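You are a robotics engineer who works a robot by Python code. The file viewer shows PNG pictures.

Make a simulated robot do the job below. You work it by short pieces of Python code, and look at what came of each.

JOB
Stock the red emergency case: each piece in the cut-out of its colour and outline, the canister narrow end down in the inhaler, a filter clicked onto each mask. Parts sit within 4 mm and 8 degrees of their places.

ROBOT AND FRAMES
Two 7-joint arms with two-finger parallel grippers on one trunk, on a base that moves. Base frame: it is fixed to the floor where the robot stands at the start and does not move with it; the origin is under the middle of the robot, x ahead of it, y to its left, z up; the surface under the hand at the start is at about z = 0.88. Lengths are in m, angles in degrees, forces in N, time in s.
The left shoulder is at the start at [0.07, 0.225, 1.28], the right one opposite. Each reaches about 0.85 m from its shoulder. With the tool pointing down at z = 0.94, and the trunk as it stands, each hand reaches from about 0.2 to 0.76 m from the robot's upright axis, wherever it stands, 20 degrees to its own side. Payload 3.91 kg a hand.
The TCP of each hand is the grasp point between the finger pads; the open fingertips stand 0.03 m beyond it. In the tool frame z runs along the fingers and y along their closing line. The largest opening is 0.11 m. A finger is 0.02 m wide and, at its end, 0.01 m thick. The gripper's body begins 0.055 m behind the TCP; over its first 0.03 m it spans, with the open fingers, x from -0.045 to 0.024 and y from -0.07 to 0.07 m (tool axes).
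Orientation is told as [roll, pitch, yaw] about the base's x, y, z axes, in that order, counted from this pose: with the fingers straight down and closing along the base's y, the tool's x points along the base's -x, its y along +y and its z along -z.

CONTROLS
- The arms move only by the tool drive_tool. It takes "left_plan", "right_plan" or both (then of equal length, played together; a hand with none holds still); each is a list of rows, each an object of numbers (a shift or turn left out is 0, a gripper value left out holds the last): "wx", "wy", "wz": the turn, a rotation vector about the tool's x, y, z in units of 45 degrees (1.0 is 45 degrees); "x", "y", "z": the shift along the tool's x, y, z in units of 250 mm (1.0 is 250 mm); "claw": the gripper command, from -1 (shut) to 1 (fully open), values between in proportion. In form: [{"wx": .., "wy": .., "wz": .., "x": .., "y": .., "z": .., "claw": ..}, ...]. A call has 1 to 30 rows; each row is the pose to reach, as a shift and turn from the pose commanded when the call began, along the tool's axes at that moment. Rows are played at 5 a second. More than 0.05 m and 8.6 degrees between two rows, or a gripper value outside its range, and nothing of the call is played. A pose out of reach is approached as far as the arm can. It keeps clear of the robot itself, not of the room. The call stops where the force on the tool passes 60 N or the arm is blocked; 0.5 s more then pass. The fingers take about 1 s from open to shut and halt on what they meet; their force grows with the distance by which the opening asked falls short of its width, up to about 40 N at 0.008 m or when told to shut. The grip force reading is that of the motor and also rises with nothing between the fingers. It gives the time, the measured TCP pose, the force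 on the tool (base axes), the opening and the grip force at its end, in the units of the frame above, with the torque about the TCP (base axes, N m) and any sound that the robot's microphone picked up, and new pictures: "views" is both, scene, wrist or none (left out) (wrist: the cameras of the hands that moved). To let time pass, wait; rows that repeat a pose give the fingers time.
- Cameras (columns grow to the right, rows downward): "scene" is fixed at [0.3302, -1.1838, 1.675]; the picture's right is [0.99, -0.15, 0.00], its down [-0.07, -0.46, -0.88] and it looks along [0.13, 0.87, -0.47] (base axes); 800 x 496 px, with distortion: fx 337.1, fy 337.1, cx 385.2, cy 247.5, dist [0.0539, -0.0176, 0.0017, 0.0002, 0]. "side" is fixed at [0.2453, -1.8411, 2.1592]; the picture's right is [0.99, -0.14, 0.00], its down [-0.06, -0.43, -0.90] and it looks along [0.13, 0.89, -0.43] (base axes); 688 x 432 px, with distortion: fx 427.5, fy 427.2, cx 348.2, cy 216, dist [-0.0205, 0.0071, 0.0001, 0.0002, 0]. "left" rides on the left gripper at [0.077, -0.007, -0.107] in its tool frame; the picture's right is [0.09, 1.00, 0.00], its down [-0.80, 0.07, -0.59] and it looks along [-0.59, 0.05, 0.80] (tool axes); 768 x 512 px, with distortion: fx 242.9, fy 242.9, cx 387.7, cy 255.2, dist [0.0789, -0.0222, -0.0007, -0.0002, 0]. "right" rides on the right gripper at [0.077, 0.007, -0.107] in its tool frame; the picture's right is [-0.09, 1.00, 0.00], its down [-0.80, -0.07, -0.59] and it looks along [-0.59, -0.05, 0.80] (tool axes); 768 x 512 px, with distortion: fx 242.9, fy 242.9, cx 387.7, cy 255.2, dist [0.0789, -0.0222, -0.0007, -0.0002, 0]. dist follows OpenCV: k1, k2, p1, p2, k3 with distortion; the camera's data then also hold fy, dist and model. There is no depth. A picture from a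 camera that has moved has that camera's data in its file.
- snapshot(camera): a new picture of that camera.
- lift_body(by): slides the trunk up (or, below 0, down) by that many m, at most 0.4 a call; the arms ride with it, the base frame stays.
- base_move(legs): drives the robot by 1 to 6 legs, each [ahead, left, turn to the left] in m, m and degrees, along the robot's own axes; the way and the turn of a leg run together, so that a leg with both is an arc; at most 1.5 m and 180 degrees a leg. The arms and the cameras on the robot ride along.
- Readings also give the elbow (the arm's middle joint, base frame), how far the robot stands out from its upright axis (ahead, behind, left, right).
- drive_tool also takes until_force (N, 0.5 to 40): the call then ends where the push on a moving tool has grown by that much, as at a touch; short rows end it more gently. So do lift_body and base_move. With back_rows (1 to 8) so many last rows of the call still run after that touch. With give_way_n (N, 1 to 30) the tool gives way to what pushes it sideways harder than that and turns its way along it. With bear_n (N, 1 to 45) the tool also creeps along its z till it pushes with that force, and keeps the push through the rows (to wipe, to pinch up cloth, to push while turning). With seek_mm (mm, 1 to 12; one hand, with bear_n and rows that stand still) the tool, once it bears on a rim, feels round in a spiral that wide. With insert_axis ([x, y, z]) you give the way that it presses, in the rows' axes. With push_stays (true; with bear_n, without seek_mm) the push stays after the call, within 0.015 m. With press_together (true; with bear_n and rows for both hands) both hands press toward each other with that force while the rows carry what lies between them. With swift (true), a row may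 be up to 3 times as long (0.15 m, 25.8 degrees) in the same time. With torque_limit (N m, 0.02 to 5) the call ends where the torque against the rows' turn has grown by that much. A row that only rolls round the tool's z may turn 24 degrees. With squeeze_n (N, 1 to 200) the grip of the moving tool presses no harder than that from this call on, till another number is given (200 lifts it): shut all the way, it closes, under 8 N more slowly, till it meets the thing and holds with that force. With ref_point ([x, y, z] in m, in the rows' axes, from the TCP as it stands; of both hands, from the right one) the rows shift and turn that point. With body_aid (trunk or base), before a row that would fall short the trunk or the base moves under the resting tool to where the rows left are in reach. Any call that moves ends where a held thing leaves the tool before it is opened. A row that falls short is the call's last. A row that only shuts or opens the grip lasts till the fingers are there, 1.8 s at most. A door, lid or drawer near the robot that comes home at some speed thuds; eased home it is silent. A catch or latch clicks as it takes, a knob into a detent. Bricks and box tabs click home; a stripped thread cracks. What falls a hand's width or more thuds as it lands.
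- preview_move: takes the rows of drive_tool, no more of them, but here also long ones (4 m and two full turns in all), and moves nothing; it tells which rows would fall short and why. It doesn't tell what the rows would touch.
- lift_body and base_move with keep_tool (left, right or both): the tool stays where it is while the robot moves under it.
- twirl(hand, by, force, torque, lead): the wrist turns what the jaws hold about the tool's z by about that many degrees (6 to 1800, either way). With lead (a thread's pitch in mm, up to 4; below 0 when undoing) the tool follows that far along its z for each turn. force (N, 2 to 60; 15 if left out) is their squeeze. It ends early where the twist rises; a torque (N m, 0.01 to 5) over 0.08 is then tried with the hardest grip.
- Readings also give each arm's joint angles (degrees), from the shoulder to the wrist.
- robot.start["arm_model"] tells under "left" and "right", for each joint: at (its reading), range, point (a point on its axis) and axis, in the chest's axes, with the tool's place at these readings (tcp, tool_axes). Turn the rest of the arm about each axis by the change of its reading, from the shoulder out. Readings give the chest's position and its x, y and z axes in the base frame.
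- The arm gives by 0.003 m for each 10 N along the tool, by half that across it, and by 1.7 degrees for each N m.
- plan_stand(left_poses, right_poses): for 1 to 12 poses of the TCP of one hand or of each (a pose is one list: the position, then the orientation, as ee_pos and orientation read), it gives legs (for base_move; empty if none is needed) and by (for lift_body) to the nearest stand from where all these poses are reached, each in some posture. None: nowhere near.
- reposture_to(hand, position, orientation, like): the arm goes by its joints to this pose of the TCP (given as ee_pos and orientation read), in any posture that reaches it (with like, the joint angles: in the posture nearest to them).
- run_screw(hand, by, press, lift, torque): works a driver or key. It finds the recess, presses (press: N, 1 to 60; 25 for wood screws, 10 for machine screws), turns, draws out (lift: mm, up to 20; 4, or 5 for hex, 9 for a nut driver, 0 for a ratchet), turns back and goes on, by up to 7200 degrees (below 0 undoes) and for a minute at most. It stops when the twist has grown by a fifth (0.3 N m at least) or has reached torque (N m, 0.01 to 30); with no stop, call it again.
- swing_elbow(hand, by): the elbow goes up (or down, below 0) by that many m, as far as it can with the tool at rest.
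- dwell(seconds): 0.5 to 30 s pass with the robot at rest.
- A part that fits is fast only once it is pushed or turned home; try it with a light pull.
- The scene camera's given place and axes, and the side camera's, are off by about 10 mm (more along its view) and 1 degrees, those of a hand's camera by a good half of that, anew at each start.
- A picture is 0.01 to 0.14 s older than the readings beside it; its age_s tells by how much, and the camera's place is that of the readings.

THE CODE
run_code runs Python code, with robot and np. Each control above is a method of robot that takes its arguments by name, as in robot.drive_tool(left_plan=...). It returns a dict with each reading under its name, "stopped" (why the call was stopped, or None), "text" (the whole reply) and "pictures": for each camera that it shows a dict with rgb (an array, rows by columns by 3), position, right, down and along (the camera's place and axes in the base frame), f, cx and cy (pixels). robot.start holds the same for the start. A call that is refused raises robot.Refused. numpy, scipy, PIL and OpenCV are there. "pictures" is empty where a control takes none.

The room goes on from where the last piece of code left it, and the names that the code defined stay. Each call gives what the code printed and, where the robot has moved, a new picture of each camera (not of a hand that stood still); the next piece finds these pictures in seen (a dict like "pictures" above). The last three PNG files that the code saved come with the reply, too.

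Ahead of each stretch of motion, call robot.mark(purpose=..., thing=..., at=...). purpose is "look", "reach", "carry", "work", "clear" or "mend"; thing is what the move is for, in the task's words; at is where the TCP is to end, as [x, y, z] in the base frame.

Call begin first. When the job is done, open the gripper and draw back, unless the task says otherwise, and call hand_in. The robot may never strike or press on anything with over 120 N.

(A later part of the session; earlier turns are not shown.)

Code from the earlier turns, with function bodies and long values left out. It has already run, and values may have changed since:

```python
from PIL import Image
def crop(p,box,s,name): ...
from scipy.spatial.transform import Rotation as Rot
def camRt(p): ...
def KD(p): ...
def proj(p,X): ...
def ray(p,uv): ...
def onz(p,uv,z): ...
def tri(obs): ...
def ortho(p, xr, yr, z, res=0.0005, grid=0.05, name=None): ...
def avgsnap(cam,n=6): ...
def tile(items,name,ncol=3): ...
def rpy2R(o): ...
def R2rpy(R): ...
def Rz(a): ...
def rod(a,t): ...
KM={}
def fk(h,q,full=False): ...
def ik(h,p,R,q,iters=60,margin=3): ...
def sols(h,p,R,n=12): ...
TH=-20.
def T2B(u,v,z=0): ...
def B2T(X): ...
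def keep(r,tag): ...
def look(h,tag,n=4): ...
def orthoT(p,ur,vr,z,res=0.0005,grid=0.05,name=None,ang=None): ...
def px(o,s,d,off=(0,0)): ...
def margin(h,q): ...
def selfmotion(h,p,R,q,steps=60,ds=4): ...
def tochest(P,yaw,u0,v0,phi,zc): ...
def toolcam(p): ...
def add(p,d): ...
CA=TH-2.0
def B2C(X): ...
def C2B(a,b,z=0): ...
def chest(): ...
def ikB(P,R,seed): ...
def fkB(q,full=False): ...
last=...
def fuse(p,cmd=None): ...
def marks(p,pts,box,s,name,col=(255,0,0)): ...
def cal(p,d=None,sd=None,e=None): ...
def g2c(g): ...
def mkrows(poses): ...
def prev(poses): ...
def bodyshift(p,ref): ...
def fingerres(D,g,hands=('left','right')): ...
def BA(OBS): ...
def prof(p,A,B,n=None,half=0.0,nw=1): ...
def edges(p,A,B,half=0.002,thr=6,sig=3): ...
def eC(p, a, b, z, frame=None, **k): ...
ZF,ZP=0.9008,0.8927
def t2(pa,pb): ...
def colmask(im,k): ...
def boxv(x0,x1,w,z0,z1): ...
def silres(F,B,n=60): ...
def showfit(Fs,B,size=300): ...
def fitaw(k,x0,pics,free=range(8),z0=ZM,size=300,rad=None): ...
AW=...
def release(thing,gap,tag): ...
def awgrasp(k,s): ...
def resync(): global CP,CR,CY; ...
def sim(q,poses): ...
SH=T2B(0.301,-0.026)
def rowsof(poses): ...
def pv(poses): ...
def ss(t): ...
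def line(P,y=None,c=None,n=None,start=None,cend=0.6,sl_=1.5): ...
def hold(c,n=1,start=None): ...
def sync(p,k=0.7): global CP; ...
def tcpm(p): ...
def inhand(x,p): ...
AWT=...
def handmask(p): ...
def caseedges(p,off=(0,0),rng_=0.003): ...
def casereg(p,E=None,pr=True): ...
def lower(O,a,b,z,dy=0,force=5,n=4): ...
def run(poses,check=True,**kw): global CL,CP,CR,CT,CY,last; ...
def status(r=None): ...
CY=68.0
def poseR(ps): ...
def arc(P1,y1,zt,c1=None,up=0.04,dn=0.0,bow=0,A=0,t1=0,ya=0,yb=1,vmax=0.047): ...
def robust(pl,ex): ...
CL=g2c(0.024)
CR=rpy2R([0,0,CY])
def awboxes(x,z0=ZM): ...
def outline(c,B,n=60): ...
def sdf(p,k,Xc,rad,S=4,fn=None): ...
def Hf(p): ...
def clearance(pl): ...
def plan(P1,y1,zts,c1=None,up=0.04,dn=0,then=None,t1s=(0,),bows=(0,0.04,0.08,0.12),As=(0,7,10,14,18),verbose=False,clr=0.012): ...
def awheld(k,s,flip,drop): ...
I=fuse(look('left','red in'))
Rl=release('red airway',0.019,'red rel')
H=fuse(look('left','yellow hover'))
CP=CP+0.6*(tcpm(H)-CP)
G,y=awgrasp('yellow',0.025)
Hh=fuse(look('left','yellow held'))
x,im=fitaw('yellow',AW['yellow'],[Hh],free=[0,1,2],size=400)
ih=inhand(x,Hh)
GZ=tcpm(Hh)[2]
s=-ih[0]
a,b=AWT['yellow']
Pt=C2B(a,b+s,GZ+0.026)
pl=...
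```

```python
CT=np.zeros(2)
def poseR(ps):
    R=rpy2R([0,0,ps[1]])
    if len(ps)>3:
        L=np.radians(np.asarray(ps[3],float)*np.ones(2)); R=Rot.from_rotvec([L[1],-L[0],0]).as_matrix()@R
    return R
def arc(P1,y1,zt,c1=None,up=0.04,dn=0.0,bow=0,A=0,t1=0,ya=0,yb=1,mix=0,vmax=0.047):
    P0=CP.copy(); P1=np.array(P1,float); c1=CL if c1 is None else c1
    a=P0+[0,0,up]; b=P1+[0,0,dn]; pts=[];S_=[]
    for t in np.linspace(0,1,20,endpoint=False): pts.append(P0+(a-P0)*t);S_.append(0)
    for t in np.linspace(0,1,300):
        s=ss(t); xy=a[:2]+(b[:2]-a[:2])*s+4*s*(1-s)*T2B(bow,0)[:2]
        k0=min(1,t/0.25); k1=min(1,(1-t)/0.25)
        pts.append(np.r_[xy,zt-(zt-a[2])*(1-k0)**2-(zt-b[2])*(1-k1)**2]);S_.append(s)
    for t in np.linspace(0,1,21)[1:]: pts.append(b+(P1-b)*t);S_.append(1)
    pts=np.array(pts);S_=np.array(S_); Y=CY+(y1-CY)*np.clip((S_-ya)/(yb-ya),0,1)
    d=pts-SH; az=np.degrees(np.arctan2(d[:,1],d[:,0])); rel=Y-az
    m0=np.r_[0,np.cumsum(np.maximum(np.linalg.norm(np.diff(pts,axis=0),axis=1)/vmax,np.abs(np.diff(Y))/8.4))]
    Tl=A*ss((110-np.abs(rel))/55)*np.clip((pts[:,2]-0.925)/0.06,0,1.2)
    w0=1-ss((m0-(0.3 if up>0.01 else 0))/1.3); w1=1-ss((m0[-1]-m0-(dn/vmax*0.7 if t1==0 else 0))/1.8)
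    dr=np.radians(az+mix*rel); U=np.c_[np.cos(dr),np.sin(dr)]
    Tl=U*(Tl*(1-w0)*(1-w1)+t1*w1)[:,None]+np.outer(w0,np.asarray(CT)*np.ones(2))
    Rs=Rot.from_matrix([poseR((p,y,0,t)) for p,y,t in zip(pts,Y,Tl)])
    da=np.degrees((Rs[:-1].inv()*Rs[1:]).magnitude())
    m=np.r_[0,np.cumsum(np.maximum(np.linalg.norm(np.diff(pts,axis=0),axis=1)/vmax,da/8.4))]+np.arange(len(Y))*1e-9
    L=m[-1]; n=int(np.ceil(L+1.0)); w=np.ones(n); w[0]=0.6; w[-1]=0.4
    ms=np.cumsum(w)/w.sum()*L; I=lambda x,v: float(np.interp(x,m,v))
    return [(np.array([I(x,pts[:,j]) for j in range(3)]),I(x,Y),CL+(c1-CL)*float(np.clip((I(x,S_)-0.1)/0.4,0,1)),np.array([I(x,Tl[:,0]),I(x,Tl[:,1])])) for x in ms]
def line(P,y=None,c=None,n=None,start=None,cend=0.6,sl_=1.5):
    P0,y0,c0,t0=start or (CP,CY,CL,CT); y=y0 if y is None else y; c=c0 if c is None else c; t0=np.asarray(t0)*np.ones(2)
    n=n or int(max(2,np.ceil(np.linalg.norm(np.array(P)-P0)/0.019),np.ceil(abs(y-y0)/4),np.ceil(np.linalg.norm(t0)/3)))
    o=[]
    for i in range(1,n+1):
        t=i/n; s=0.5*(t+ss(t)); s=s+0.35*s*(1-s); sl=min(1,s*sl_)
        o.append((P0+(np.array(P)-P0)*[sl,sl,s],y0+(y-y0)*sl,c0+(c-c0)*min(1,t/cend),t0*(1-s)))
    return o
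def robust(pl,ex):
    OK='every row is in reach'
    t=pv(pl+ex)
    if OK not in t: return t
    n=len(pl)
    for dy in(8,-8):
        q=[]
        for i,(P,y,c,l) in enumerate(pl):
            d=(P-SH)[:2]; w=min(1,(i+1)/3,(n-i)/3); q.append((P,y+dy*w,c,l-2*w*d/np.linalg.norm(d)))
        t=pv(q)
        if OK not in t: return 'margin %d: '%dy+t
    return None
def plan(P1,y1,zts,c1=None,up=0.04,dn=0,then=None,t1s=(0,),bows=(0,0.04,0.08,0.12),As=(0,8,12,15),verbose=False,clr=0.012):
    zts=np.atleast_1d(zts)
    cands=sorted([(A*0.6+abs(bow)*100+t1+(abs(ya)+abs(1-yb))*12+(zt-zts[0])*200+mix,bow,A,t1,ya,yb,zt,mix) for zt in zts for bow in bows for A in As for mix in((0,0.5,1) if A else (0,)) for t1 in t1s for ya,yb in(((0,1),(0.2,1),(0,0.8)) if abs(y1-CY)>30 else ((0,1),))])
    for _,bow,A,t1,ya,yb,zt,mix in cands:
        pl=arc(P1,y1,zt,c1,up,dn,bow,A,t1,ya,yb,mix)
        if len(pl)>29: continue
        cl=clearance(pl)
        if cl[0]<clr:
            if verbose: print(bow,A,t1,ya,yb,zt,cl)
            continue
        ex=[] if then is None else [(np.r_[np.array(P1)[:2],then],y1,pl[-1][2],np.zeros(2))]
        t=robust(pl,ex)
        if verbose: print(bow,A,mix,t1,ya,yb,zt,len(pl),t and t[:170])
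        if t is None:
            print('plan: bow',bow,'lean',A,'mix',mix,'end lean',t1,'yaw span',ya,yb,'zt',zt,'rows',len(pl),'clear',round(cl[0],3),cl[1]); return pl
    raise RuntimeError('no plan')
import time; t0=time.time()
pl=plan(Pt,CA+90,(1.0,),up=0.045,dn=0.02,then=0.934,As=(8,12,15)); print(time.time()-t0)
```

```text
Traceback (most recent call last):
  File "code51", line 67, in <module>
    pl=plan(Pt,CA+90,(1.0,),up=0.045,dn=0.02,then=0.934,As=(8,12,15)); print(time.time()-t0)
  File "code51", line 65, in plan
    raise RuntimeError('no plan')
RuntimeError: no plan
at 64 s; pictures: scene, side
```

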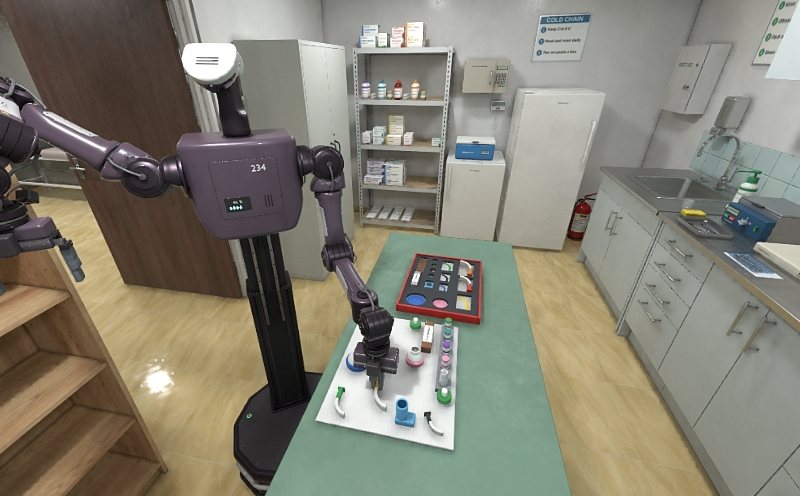

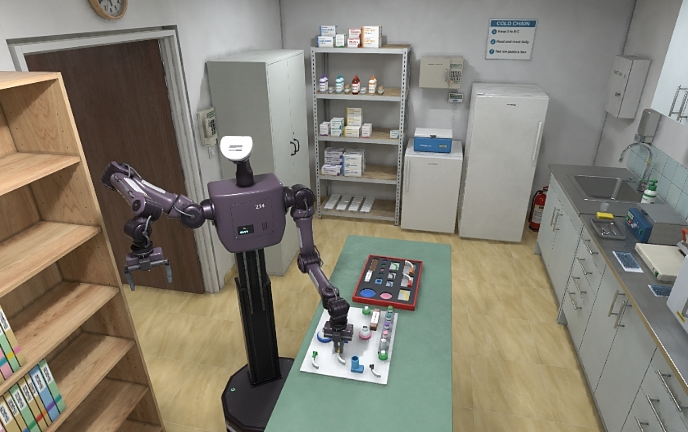

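```python
def sim(q,poses,W=np.ones(7),start=None,sub=3):
    q=np.array(q,float); c,M=chest(); Pp,Rp=fk('left',q); out=[]; lim=KM['left']['lim']
    if start is not None:
        Pp,Rp=M.T@(start[0]-c),M.T@start[1]
    for ps in poses:
        Pn=M.T@(np.array(ps[0])-c); Rn=M.T@poseR(ps); w=Rot.from_matrix(Rn@Rp.T).as_rotvec()
        for t in np.arange(1,sub+1)/sub:
            p=Pp+(Pn-Pp)*t; R=Rot.from_rotvec(w*t).as_matrix()@Rp
            for it in range(3):
                pp,RR,Ps,As=fk('left',q,True); e=np.r_[p-pp,0.2*Rot.from_matrix(R@RR.T).as_rotvec()]
                J=np.vstack([np.cross(As,pp-Ps).T,0.2*As.T])*W
                q=np.clip(q+np.degrees(W*(J.T@np.linalg.solve(J@J.T+1e-5*np.eye(6),e))),lim[:,0],lim[:,1])
        Pp,Rp=Pn,Rn; out.append(q.copy())
    return np.array(out)
for bow,A,mix,ya in((0,12,0,0),(0,15,0,0),(0.08,12,0,0),(0.08,15,0,0.2),(0,15,0.5,0),(0,15,1,0)):
    pl=arc(Pt,CA+90,1.0,None,0.045,0.02,bow,A,0,ya,1,mix); print(bow,A,mix,ya,len(pl),clearance(pl),(robust(pl,[]) or 'ok')[:260])
pl=arc(Pt,CA+90,1.0,None,0.045,0.02,0,15,0,0,1,0)
Q=sim(last['left_joint angles'],pl,start=(CP,CR))
for i,(q,ps) in enumerate(zip(Q,pl)): print(i+1,q.round().astype(int),ps[0][2].round(3),np.linalg.norm(ps[3]).round(1))
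```

```text
0 12 0 0 25 (np.float64(0.014900177158637177), 'pp') margin 8: left hand would fall short: row 24 (row 24: the arm would meet the robot's body; short by 0.021 m and 305.0 degrees; another posture of the arm reaches the last pose; with body_aid the robot looks for a place from which the rows are in reach)
0 15 0 0 26 (np.float64(0.013577785526567382), 'pp') margin 8: left hand would fall short: row 25 (row 25: the arm would meet the robot's body; short by 0.019 m and 306.0 degrees; another posture of the arm reaches the last pose; with body_aid the robot looks for a place from which the rows are in reach)
0.08 12 0 0 25 (np.float64(0.014164181405935613), 'pp') margin 8: left hand would fall short: row 24 (row 24: the arm would meet the robot's body; short by 0.019 m and 303.0 degrees; another posture of the arm reaches the last pose; with body_aid the robot looks for a place from which the rows are in reach)
0.08 15 0 0.2 28 (np.float64(0.014466602703541888), 'vpu') margin 8: left hand would fall short: row 27 (row 27: the arm would meet the robot's body; short by 0.015 m and 257.0 degrees; another posture of the arm reaches the last pose; with body_aid the robot looks for a place from which the rows are in reach)
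0 15 0.5 0 26 (np.float64(0.0135480740846854), 'pp') margin 8: left hand would fall short: row 25 (row 25: the arm would meet the robot's body; short by 0.019 m and 294.0 degrees; another posture of the arm reaches the last pose; with body_aid the robot looks for a place from which the rows are in reach)
0 15 1 0 26 (np.float64(0.01350365578443615), 'pp') margin 8: left hand would fall short: row 25 (row 25: the arm would meet the robot's body; short by 0.019 m and 302.0 degrees; another posture of the arm reaches the last pose; with body_aid the robot looks for a place from which the rows are in reach)
1 [  9   0  -1  89   2 -97 -35] 0.957 0.9
2 [  4   0  -1  98   2 -93 -35] 0.98 9.0
3 [ -1   0   0 104   3 -87 -34] 0.99 16.1
4 [ -3   0   3 107   6 -86 -31] 0.997 17.9
5 [ -4   0   5 109   9 -86 -28] 0.999 18.0
6 [ -6  -1   7 110  12 -87 -25] 1.0 18.0
7 [ -6  -1   9 111  15 -86 -22] 1.0 18.0
8 [ -7  -1  12 112  18 -86 -19] 1.0 18.0
9 [ -7  -2  14 112  21 -86 -16] 1.0 18.0
10 [ -7  -2  17 112  23 -86 -13] 1.0 18.0
11 [ -7  -2  19 112  26 -86 -10] 1.0 18.0
12 [ -7  -3  22 112  29 -86  -7] 1.0 18.0
13 [ -6  -3  25 111  31 -87  -5] 1.0 18.0
14 [ -5  -2  28 111  34 -87  -2] 1.0 18.0
15 [ -4  -2  30 110  37 -87   1] 1.0 18.0
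16 [ -3  -2  33 108  39 -87   4] 1.0 18.0
17 [ -1  -1  36 107  42 -87   7] 1.0 18.0
18 [  0   0  39 105  44 -86  10] 1.0 18.0
19 [  2   1  41 103  47 -86  13] 1.0 18.0
20 [  4   3  44 101  49 -86  16] 1.0 17.9
21 [  5   6  46  97  52 -87  20] 1.0 16.8
22 [  6   9  47  93  54 -89  24] 0.999 15.0
23 [  7  14  47  87  57 -92  28] 0.996 11.3
24 [  8  20  45  79  57 -99  33] 0.992 4.8
25 [ 11  24  46  70  57 -99  36] 0.974 0.0
26 [ 14  22  49  67  56 -94  35] 0.956 0.0
at 64 s; pictures: scene, side
```

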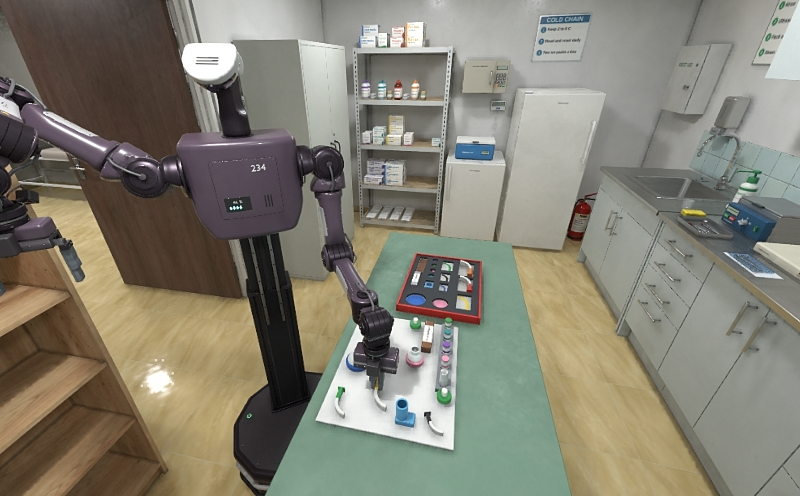

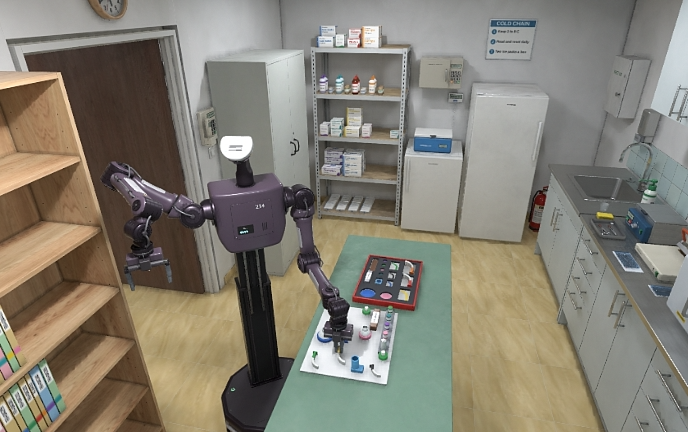

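```python
def mkrows(poses):
    rows=[]; wp=np.zeros(3)
    for P,R,c in poses:
        d=CR.T@(np.asarray(P)-CP)/0.25; w=np.degrees(Rot.from_matrix(CR.T@R).as_rotvec()); n=np.linalg.norm(w)
        if n>90:
            w2=w*(1-360/n)
            if np.linalg.norm(w2-wp)<np.linalg.norm(w-wp): w=w2
        wp=w; w=w/45
        rows.append(dict(x=float(d[0]),y=float(d[1]),z=float(d[2]),wx=float(w[0]),wy=float(w[1]),wz=float(w[2]),claw=float(c)))
    return rows
pl=plan(Pt,CA+90,(1.0,),up=0.045,dn=0.02,then=0.934,As=(12,15))
robot.mark(purpose='carry',thing='yellow airway to its cut-out',at=[*Pt[:2].tolist(),GZ+0.006])
run(pl)
O=fuse(look('left','yellow over')); o,v,_,_=casereg(O); print(B2C(tcpm(O)),a,b+s)
tile([(Hh,(350,150,450,300),4),(O,(350,150,450,300),4)],'a.png',2)
```

```text
plan: bow 0 lean 12 mix 0 end lean 0 yaw span 0 1 zt 1.0 rows 25 clear 0.015 pp
t 69.5 T [0.7829 0.0254 0.9527] err [ 2.1 -0.3 -3.3] ori [-0.1, 0.2, 67.8] F [-0.3, 0.7, 0.5] gap 0.0086 grip 18.0 q [ 14  22  50  66  56 -93  34] zc 1.4093
pic 29 left yellow over
yellow over n 53 case seen at offset mm [-0.41  0.9 ] deg 0.03 dz 0.06 mad 0.11
[0.7816861  0.05200687 0.95245982] 0.7795 0.05299125217613131
at 70 s; pictures: scene, left, side, a.png
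```

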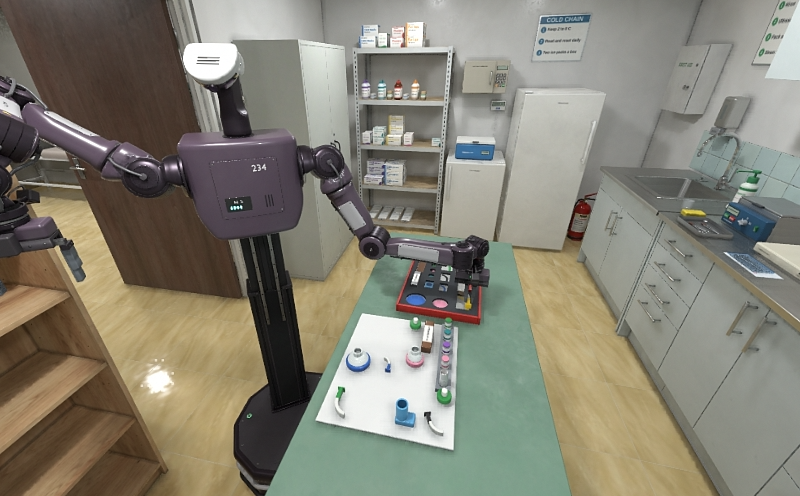

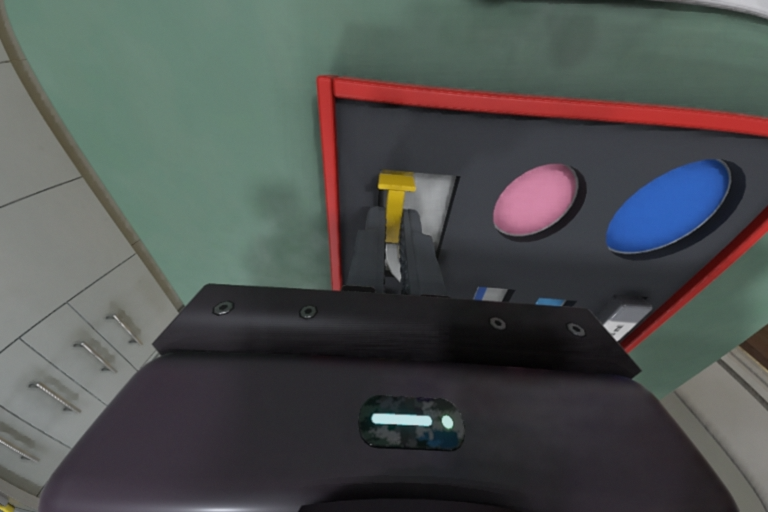

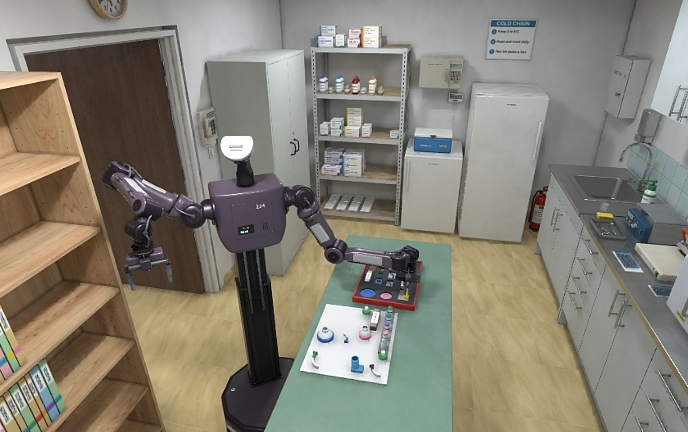

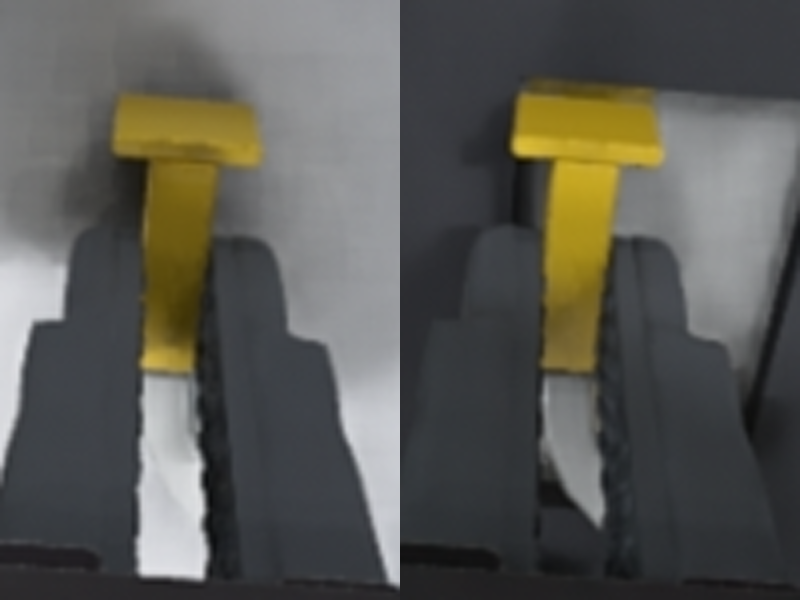

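```python
def lower(O,a,b,z,dy=0,force=5,n=4):
    global CP
    o,v,_,_=casereg(O,pr=False); m=B2C(tcpm(O))-[*o,v[3]]
    CP=C2B(*m); print('shift mm',((np.array([a,b])-m[:2])*1000).round(1),'z meas',m[2].round(4))
    return run(line(C2B(a,b,z),CY+dy,n=n,sl_=2.2),until_force=force)
def where(p):
    o,v,_,_=casereg(p,pr=False); return (B2C(tcpm(p))-[*o,v[3]]).round(4)
st=lower(O,a,b+s,GZ+0.0052,dy=0.2)
I=fuse(look('left','yellow in')); print(where(I),(a,b+s,GZ+0.006))
crop(I,(300,120,500,310),4,'a.png')
```

```text
shift mm [-2.6  1.9] z meas 0.9524
t 71.3 T [0.7788 0.0294 0.9366] err [-2.1  3.7  1.4] ori [-0.2, 0.2, 67.7] F [1.6, -1.6, -0.6] gap 0.0086 grip 18.3 q [ 15  20  53  65  55 -90  32] zc 1.4093
pic 30 left yellow in
[0.7785 0.0533 0.936 ] (0.7795, np.float64(0.05299125217613131), np.float64(0.9360386407455852))
at 71 s; pictures: scene, left, side, a.png
```

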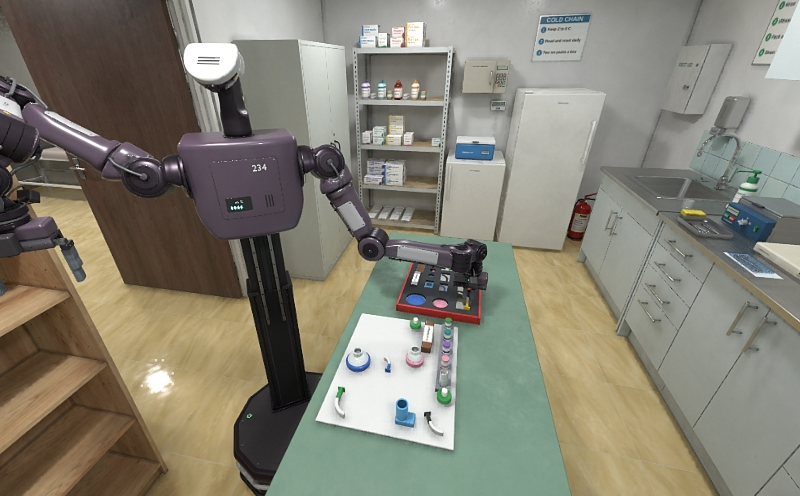

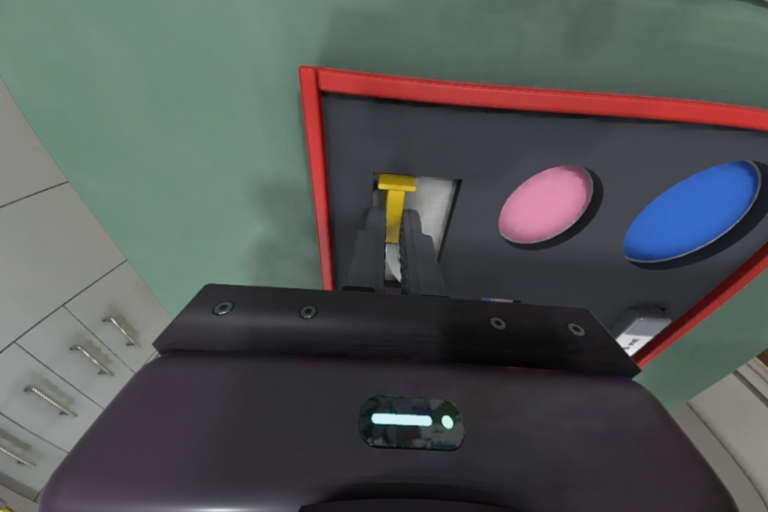

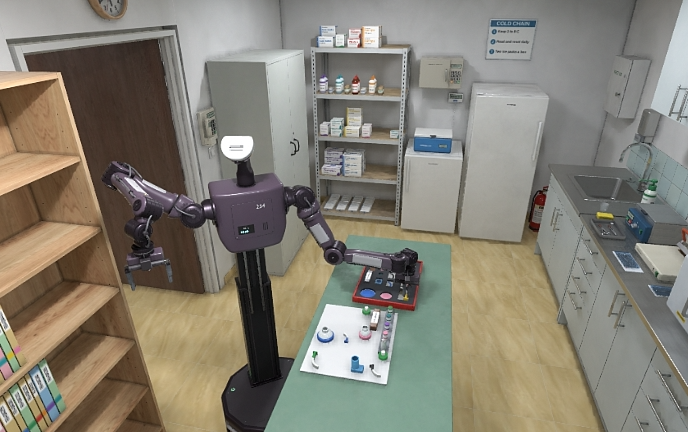

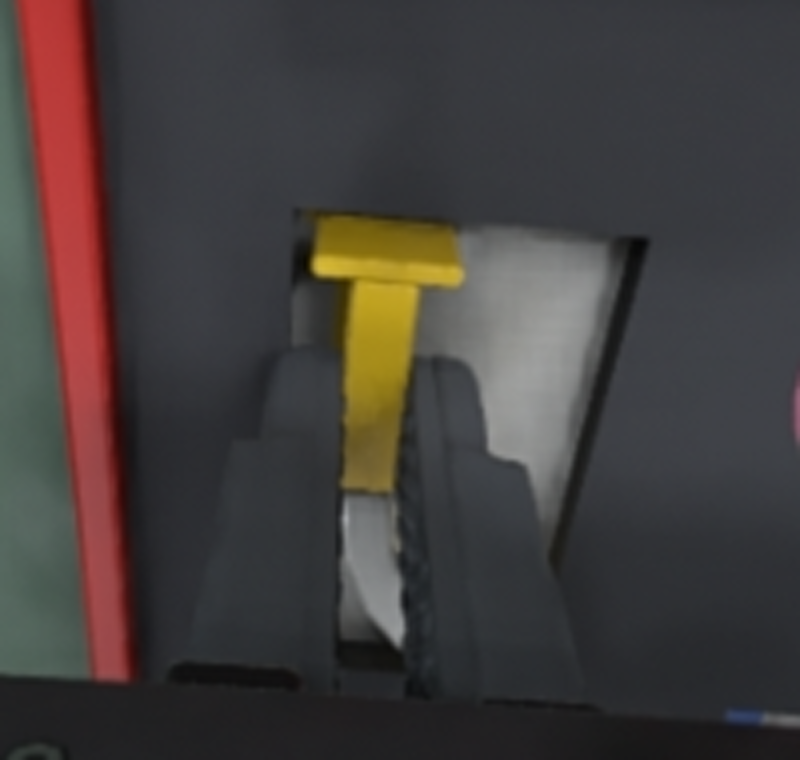

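```python
CP=C2B(*where(I))
Rl=release('yellow airway',0.018,'yellow rel'); HELD=np.zeros((0,3))
DW=Rot.from_rotvec(T2B(-0.006,0.004,-0.002)).as_matrix()
def mkrows(poses):
    rows=[]; wp=np.zeros(3)
    for P,R,c in poses:
        d=CR.T@DW.T@(np.asarray(P)-CP)/0.25; w=np.degrees(Rot.from_matrix(CR.T@R).as_rotvec()); n=np.linalg.norm(w)
        if n>90:
            w2=w*(1-360/n)
            if np.linalg.norm(w2-wp)<np.linalg.norm(w-wp): w=w2
        wp=w; w=w/45
        rows.append(dict(x=float(d[0]),y=float(d[1]),z=float(d[2]),wx=float(w[0]),wy=float(w[1]),wz=float(w[2]),claw=float(c)))
    return rows
def showsim(pl,k=3):
    Q=sim(last['left_joint angles'],pl,start=(CP,CR)); print('sim',[q.round().astype(int).tolist() for q in Q[::-1][::k][::-1]])
G,y=awgrasp('green',0.023); y+=180
pl=plan(G+[0,0,0.952],y,(0.995,),g2c(0.028),up=0.025,dn=0.02,then=0.926,t1s=(0,6)); showsim(pl)
robot.mark(purpose='reach',thing='green airway',at=(G+[0,0,0.926]).tolist())
run(pl)
H=fuse(look('left','green hover'))
AW['green'][5]=0.014;AW['green'][7]=0.0172
x,im=fitaw('green',AW['green'],[H],free=[0,1,2,4,6],size=400); Image.fromarray(im).save('a.png'); print(inhand(x,H))
tile([(I,(340,150,470,300),4),(Rl,(340,150,470,300),4)],'b.png',2)
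```

```text
t 72.7 T [0.7786 0.0291 0.9366] err [-1.3  3.   0.6] ori [-0.1, 0.1, 68.2] F [1.4, -0.2, 0.2] gap 0.0176 grip 0.0 q [ 15  20  53  65  55 -90  33] zc 1.4089
pic 31 left yellow rel
plan: bow 0 lean 0 mix 0 end lean 0 yaw span 0 1 zt 0.995 rows 15 clear 0.026 pp
sim [[2, 23, 31, 85, 66, -110, 45], [-4, 23, 10, 98, 70, -114, 66], [2, 23, -13, 102, 70, -114, 90], [14, 16, -32, 95, 67, -113, 109], [18, 0, -31, 78, 67, -100, 109]]
t 76.7 T [ 0.4537 -0.4289  0.9529] err [-0.2  2.   0.9] ori [-0.2, -0.1, 70.4] F [0.6, -1.4, -0.2] gap 0.0277 grip 0.0 q [  15    2  -30   83   58 -100  116] zc 1.4096
pic 32 left green hover
green [0.4531, -0.4076, -90.7144, 0.033, 0.0096, 0.014, 0.0185, 0.0172] res 0.12
(np.float64(0.021863279081145846), np.float64(0.0007338928553518864), np.float64(178.88558586757483))
at 77 s; pictures: scene, left, side, a.png, b.png
```

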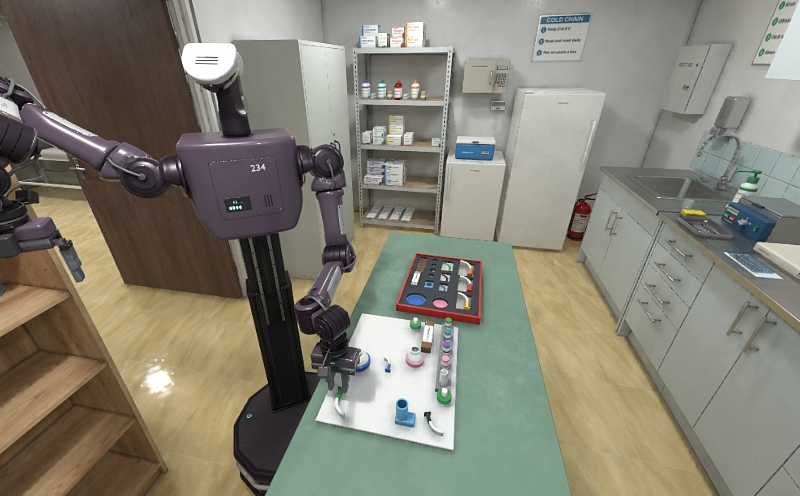

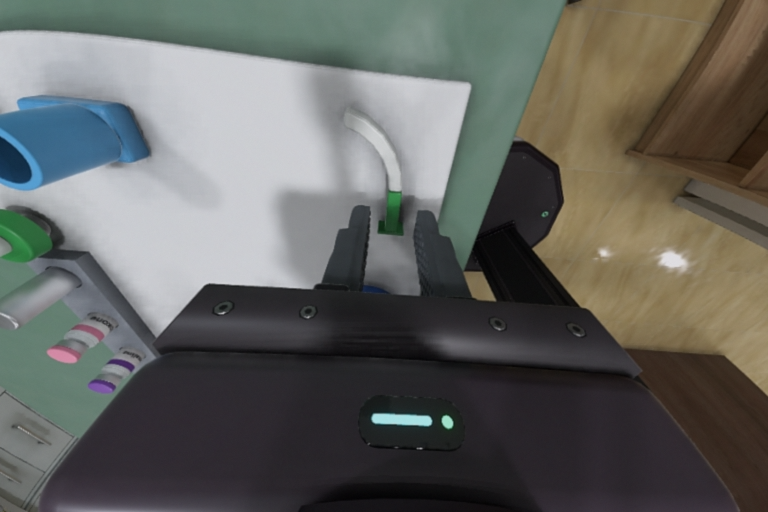

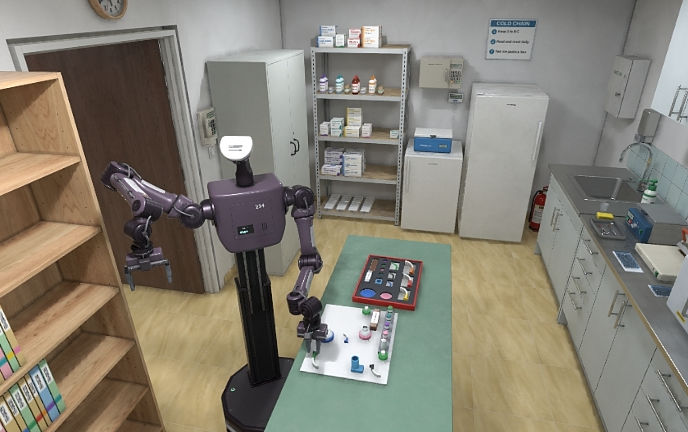

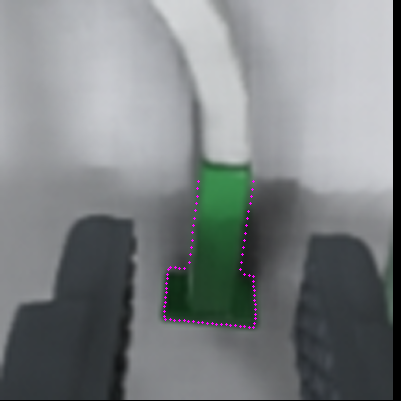

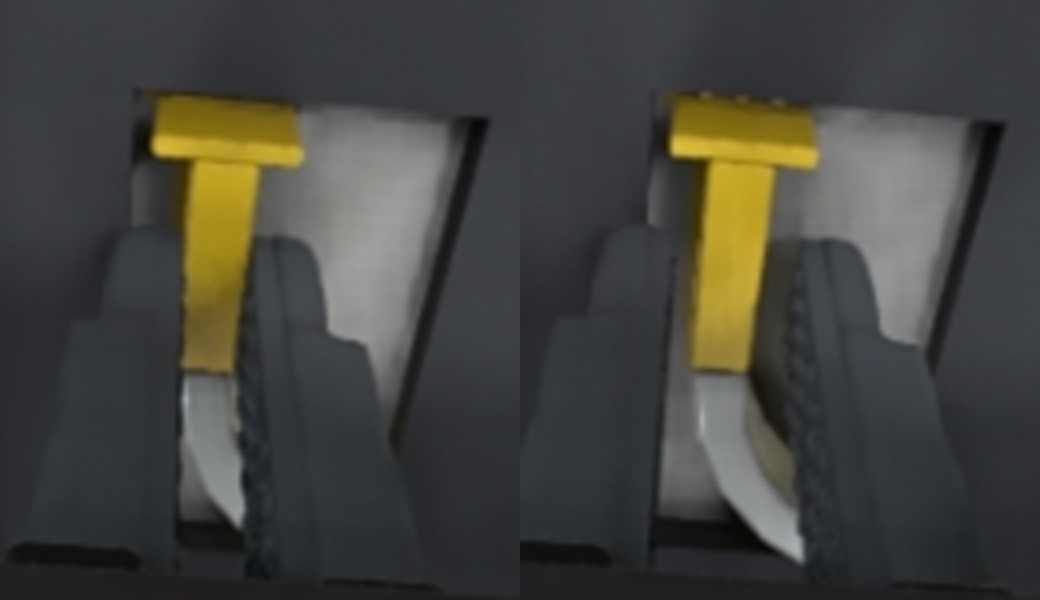

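```python
AW['green']=x; CP=CP+0.6*(tcpm(H)-CP); s0=inhand(x,H)[0]
e0=eC(H,(-0.03,0.0007),(0.04,0.0007),0.9015,Hf(H),half=0.001,thr=8); print(e0)
G,y=awgrasp('green',0.022); y=TH-90.2+180
pl=line(G+[0,0,0.926],y,n=2); pl+=hold(-1,start=pl[-1]); run(pl)
Hh=fuse(look('left','green held')); sync(Hh,0.5)
e1=eC(Hh,(-0.03,0),(0.04,0),0.9015,Hf(Hh),half=0.001,thr=8); print(e1)
GZ=tcpm(Hh)[2]; s=s0+min(e1,key=lambda e:e[1])[0]-min(e0,key=lambda e:e[1])[0]; print(s0,s,GZ)
AWT['green']=(0.6955,0.2738); a,b=AWT['green']; Pt=C2B(a,b+s,GZ+0.028)
HELD=awheld('green',s,True,GZ-0.885)
pl=plan(Pt,CA-90,(1.0,1.012),up=0.045,dn=0.02,then=0.934); showsim(pl)
```

```text
[(-0.0294, 12), (-0.0116, -90), (-0.0102, 21), (-0.0008, -8), (0.0228, 45)]
t 79.2 T [ 0.4537 -0.4299  0.9249] err [ 0.8 -0.3 -1.1] ori [0.1, -0.1, 69.5] F [0.3, -0.3, 2.1] gap 0.0081 grip 14.6 q [ 13  -3 -24  78  56 -93 113] zc 1.4097
pic 33 left green held
sync mm [ 0.1 -0.5 -1.4]
[(-0.0282, 9), (-0.0267, 9), (-0.0253, 8), (-0.0111, -78), (-0.0099, 13), (-0.0088, -15), (0.0234, 44)]
0.021863279081145846 0.022363279081145847 0.9246233800954327
plan: bow 0 lean 12 mix 0 end lean 0 yaw span 0 1 zt 1.0 rows 26 clear 0.023 pb
sim [[16, 8, -33, 90, 57, -108, 115], [2, 16, -22, 108, 51, -110, 89], [-17, 11, -4, 121, 49, -99, 53], [-25, -6, 16, 128, 40, -87, 14], [-20, -16, 39, 127, 26, -87, -20], [-9, -16, 62, 122, 13, -89, -52], [-1, -3, 79, 109, 1, -97, -79], [2, 15, 90, 88, -10, -103, -102], [-1, 25, 95, 67, -17, -93, -115]]
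at 79 s; pictures: scene, left, side
```

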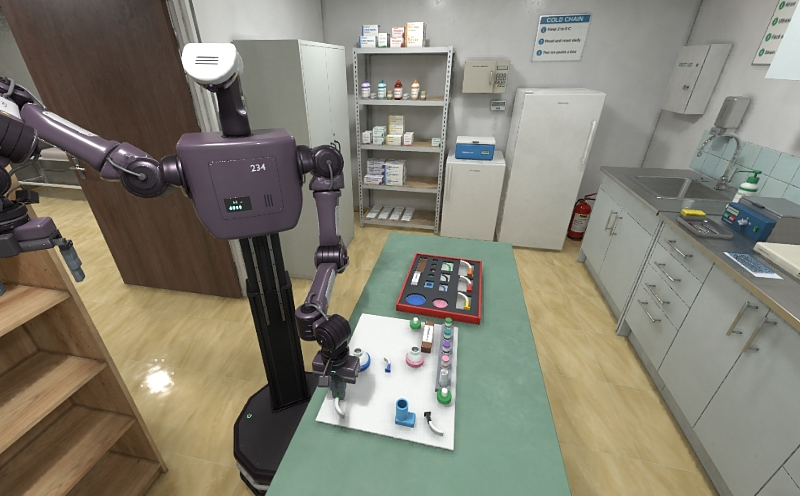

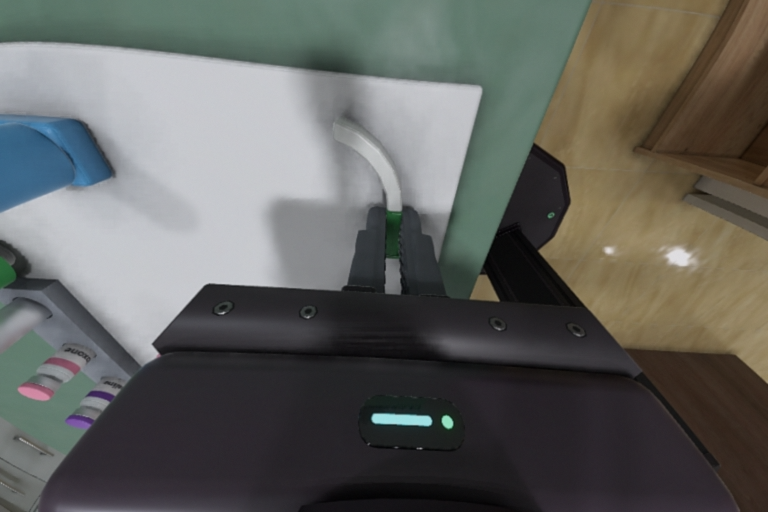

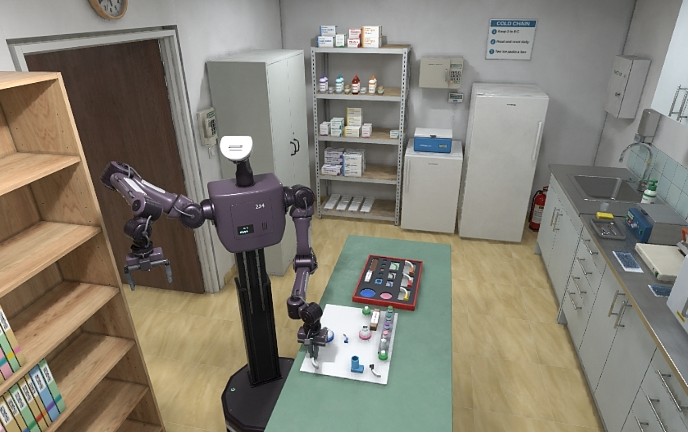

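```python
_robust=robust
def robust(pl,ex):
    Q=sim(last['left_joint angles'],pl,start=(CP,CR),sub=2)[1:]
    if Q[:,1].min()<-12: return 'elbow near trunk'
    if Q[:,5].min()<-112.5: return 'j6'
    if (np.abs(Q[:,4])>82).any() and J5LIM: return 'j5'
    if ((np.abs(Q[:,6])<24)&(Q[:,5]<-91)).any(): return 'camera'
    return _robust(pl,ex)
J5LIM=True
pl=plan(Pt,CA-90,(1.0,1.012),up=0.045,dn=0.02,then=0.934); showsim(pl)
robot.mark(purpose='carry',thing='green airway to its cut-out',at=[*Pt[:2].tolist(),0.9345])
run(pl)
O=fuse(look('left','green over')); o,v,_,_=casereg(O); print(where(O),a,b+s)
ims=[orthoT(cal(O),(0.65,0.72),(0.26,0.37),z,0.00012,0.01,None,CA) for z in(ZF,tcpm(O)[2]-GZ+0.900)]
Image.fromarray(np.vstack(ims)).save('a.png')
```

```text
plan: bow 0.04 lean 12 mix 0 end lean 0 yaw span 0 1 zt 1.0 rows 26 clear 0.023 pb
sim [[16, 7, -32, 89, 57, -108, 115], [3, 15, -18, 105, 50, -110, 86], [-13, 9, 1, 117, 47, -98, 50], [-19, -5, 21, 123, 35, -89, 14], [-14, -11, 43, 121, 22, -89, -17], [-6, -10, 63, 116, 8, -90, -47], [1, 1, 79, 105, -5, -96, -73], [3, 17, 91, 85, -16, -103, -97], [-2, 26, 96, 67, -23, -93, -110]]
t 85.5 T [0.7045 0.2732 0.9532] err [-0.9  1.5  0.6] ori [0.1, -0.2, -112.1] F [0.0, 0.9, 0.1] gap 0.0081 grip 14.9 q [  -2   25   96   67  -18  -93 -115] zc 1.4105
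pic 34 left green over
green over n 80 case seen at offset mm [-0.82 -0.46] deg -0.08 dz 0.37 mad 0.14
[0.6955 0.2978 0.9538] 0.6955 0.2961632790811458
at 86 s; pictures: scene, left, side, a.png
```

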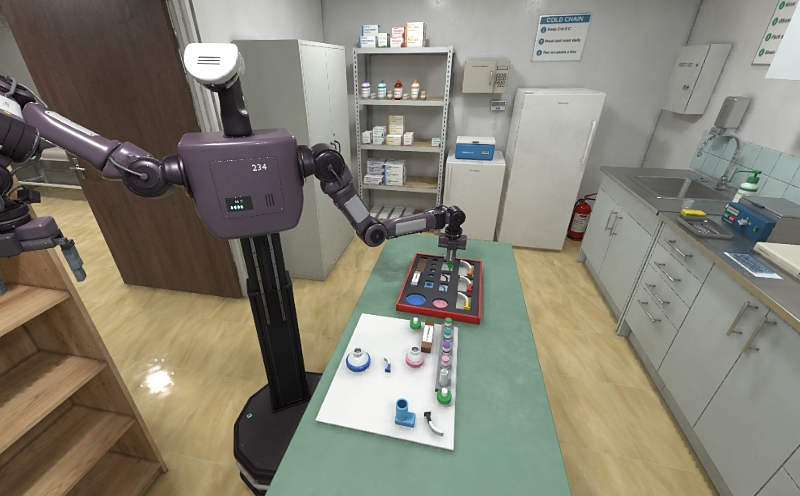

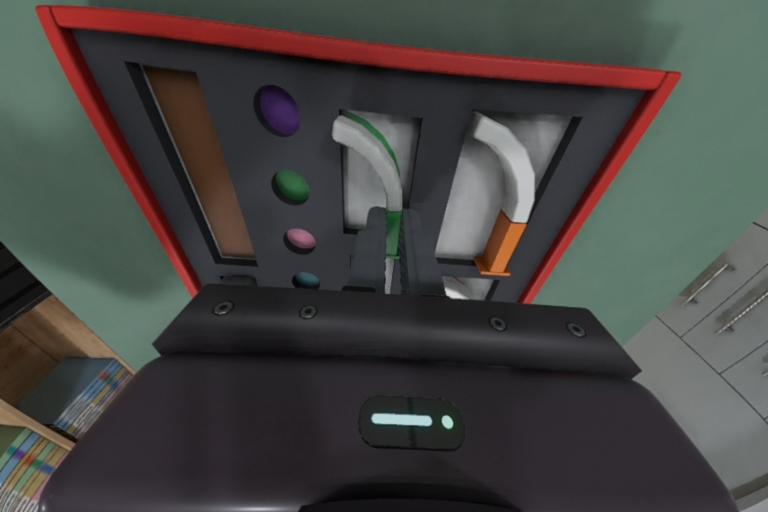

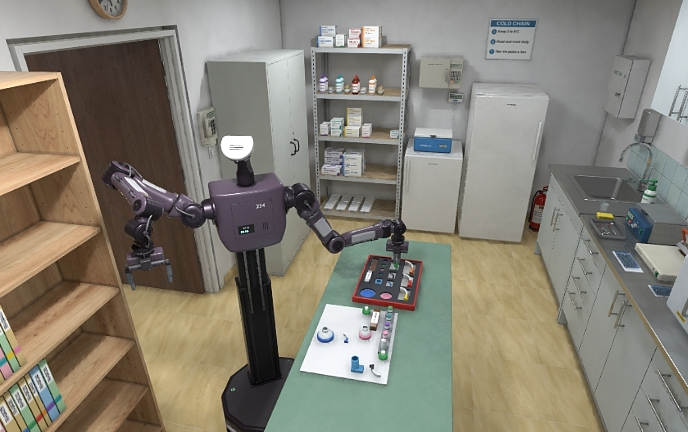

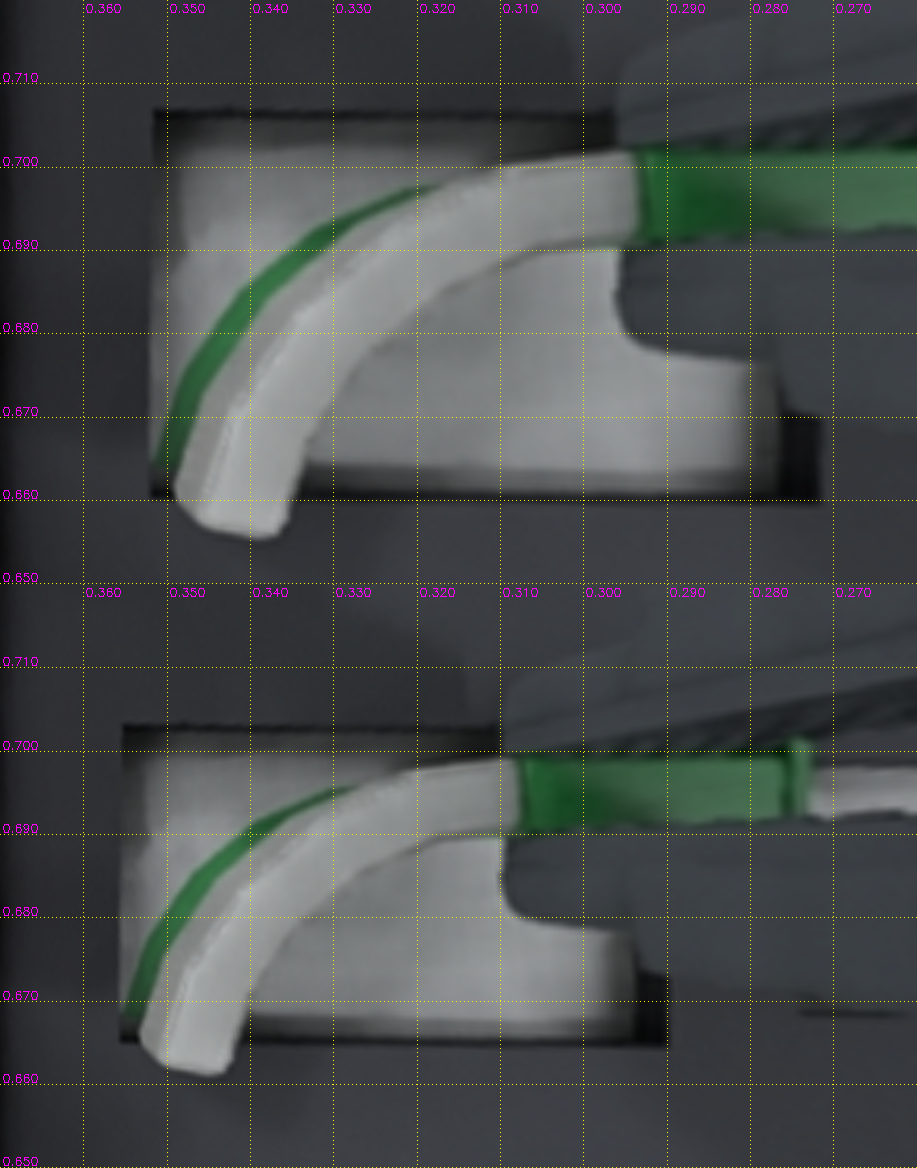

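```python
st=lower(O,a+0.0002,b+s+0.0004,0.9338)
I=fuse(look('left','green in')); print(where(I),(a,b+s))
crop(I,(300,80,480,310),4,'a.png')
```

```text
shift mm [ 0.2 -1.2] z meas 0.9538
t 87.3 T [0.7048 0.272  0.9371] err [-0.9 -0.1  0. ] ori [0.0, 0.0, -112.1] F [0.6, 0.7, 1.5] gap 0.0083 grip 14.8 q [  -2   25   95   65  -18  -90 -114] zc 1.4105
    ["stopped in row 4 (left hand): the force on the tool changed by as much as was asked; the commanded pose now lies on the row's line, as far along as the tool got"]
pic 35 left green in
[0.6942 0.297  0.937 ] (0.6955, np.float64(0.2961632790811458))
at 87 s; pictures: scene, left, side, a.png
```

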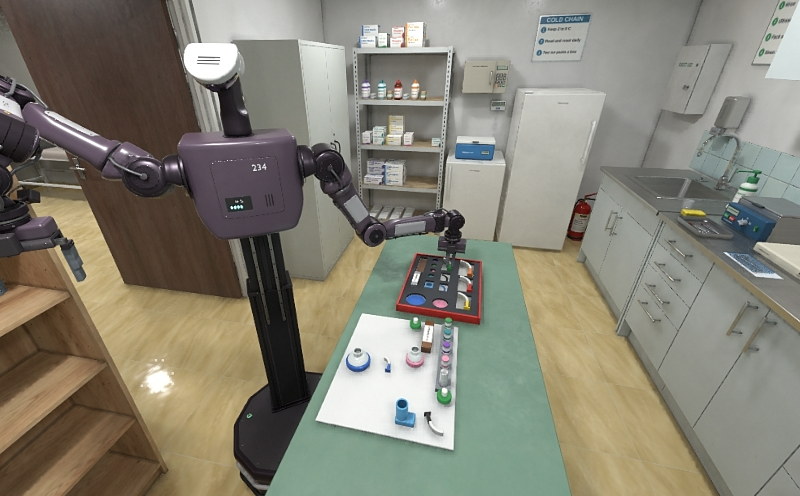

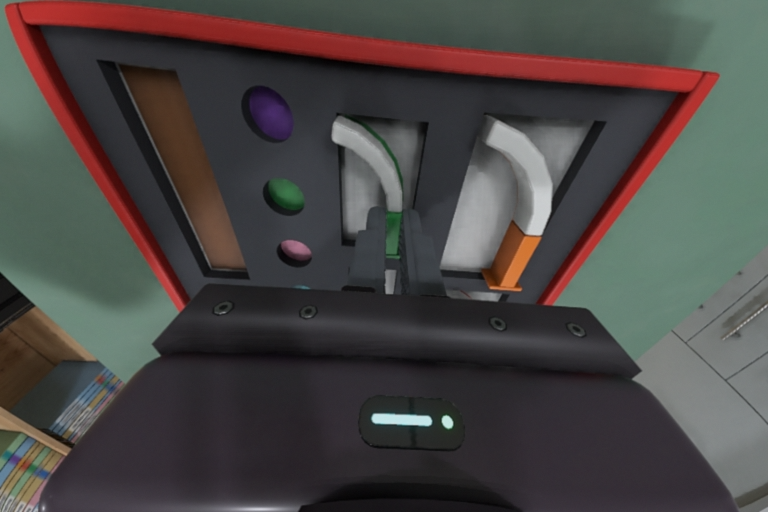

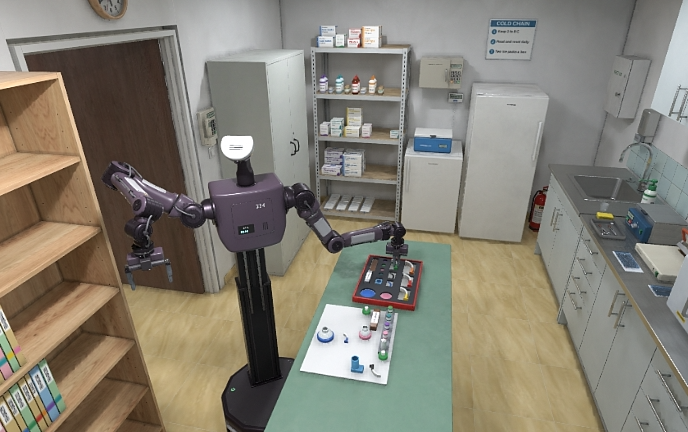

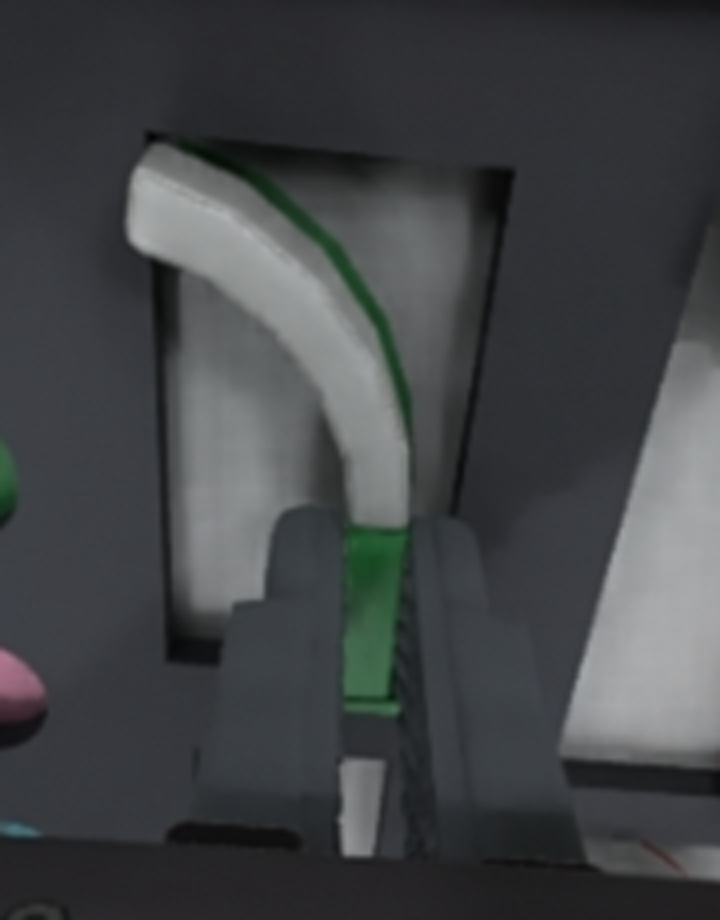

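```python
CP=C2B(*where(I)); Q1=C2B(a+0.0006,b+s+0.0001,0.9375); Q2=Q1.copy(); Q2[2]=0.9338
st=run([(Q1,CY,CL,CT),(0.5*(Q1+Q2),CY,CL,CT),(Q2,CY,CL,CT)],until_force=5)
I=fuse(look('left','green in2')); print(where(I),(a,b+s))
crop(I,(300,80,480,310),4,'a.png')
```

```text
t 88.3 T [0.7059 0.2726 0.9334] err [-0.1  0.8 -0.4] ori [-0.1, 0.0, -112.1] F [-0.2, -0.4, -0.7] gap 0.0083 grip 15.0 q [  -2   25   95   64  -18  -90 -114] zc 1.4105
pic 36 left green in2
[0.6958 0.2964 0.9335] (0.6955, np.float64(0.2961632790811458))
at 88 s; pictures: scene, left, side, a.png
```

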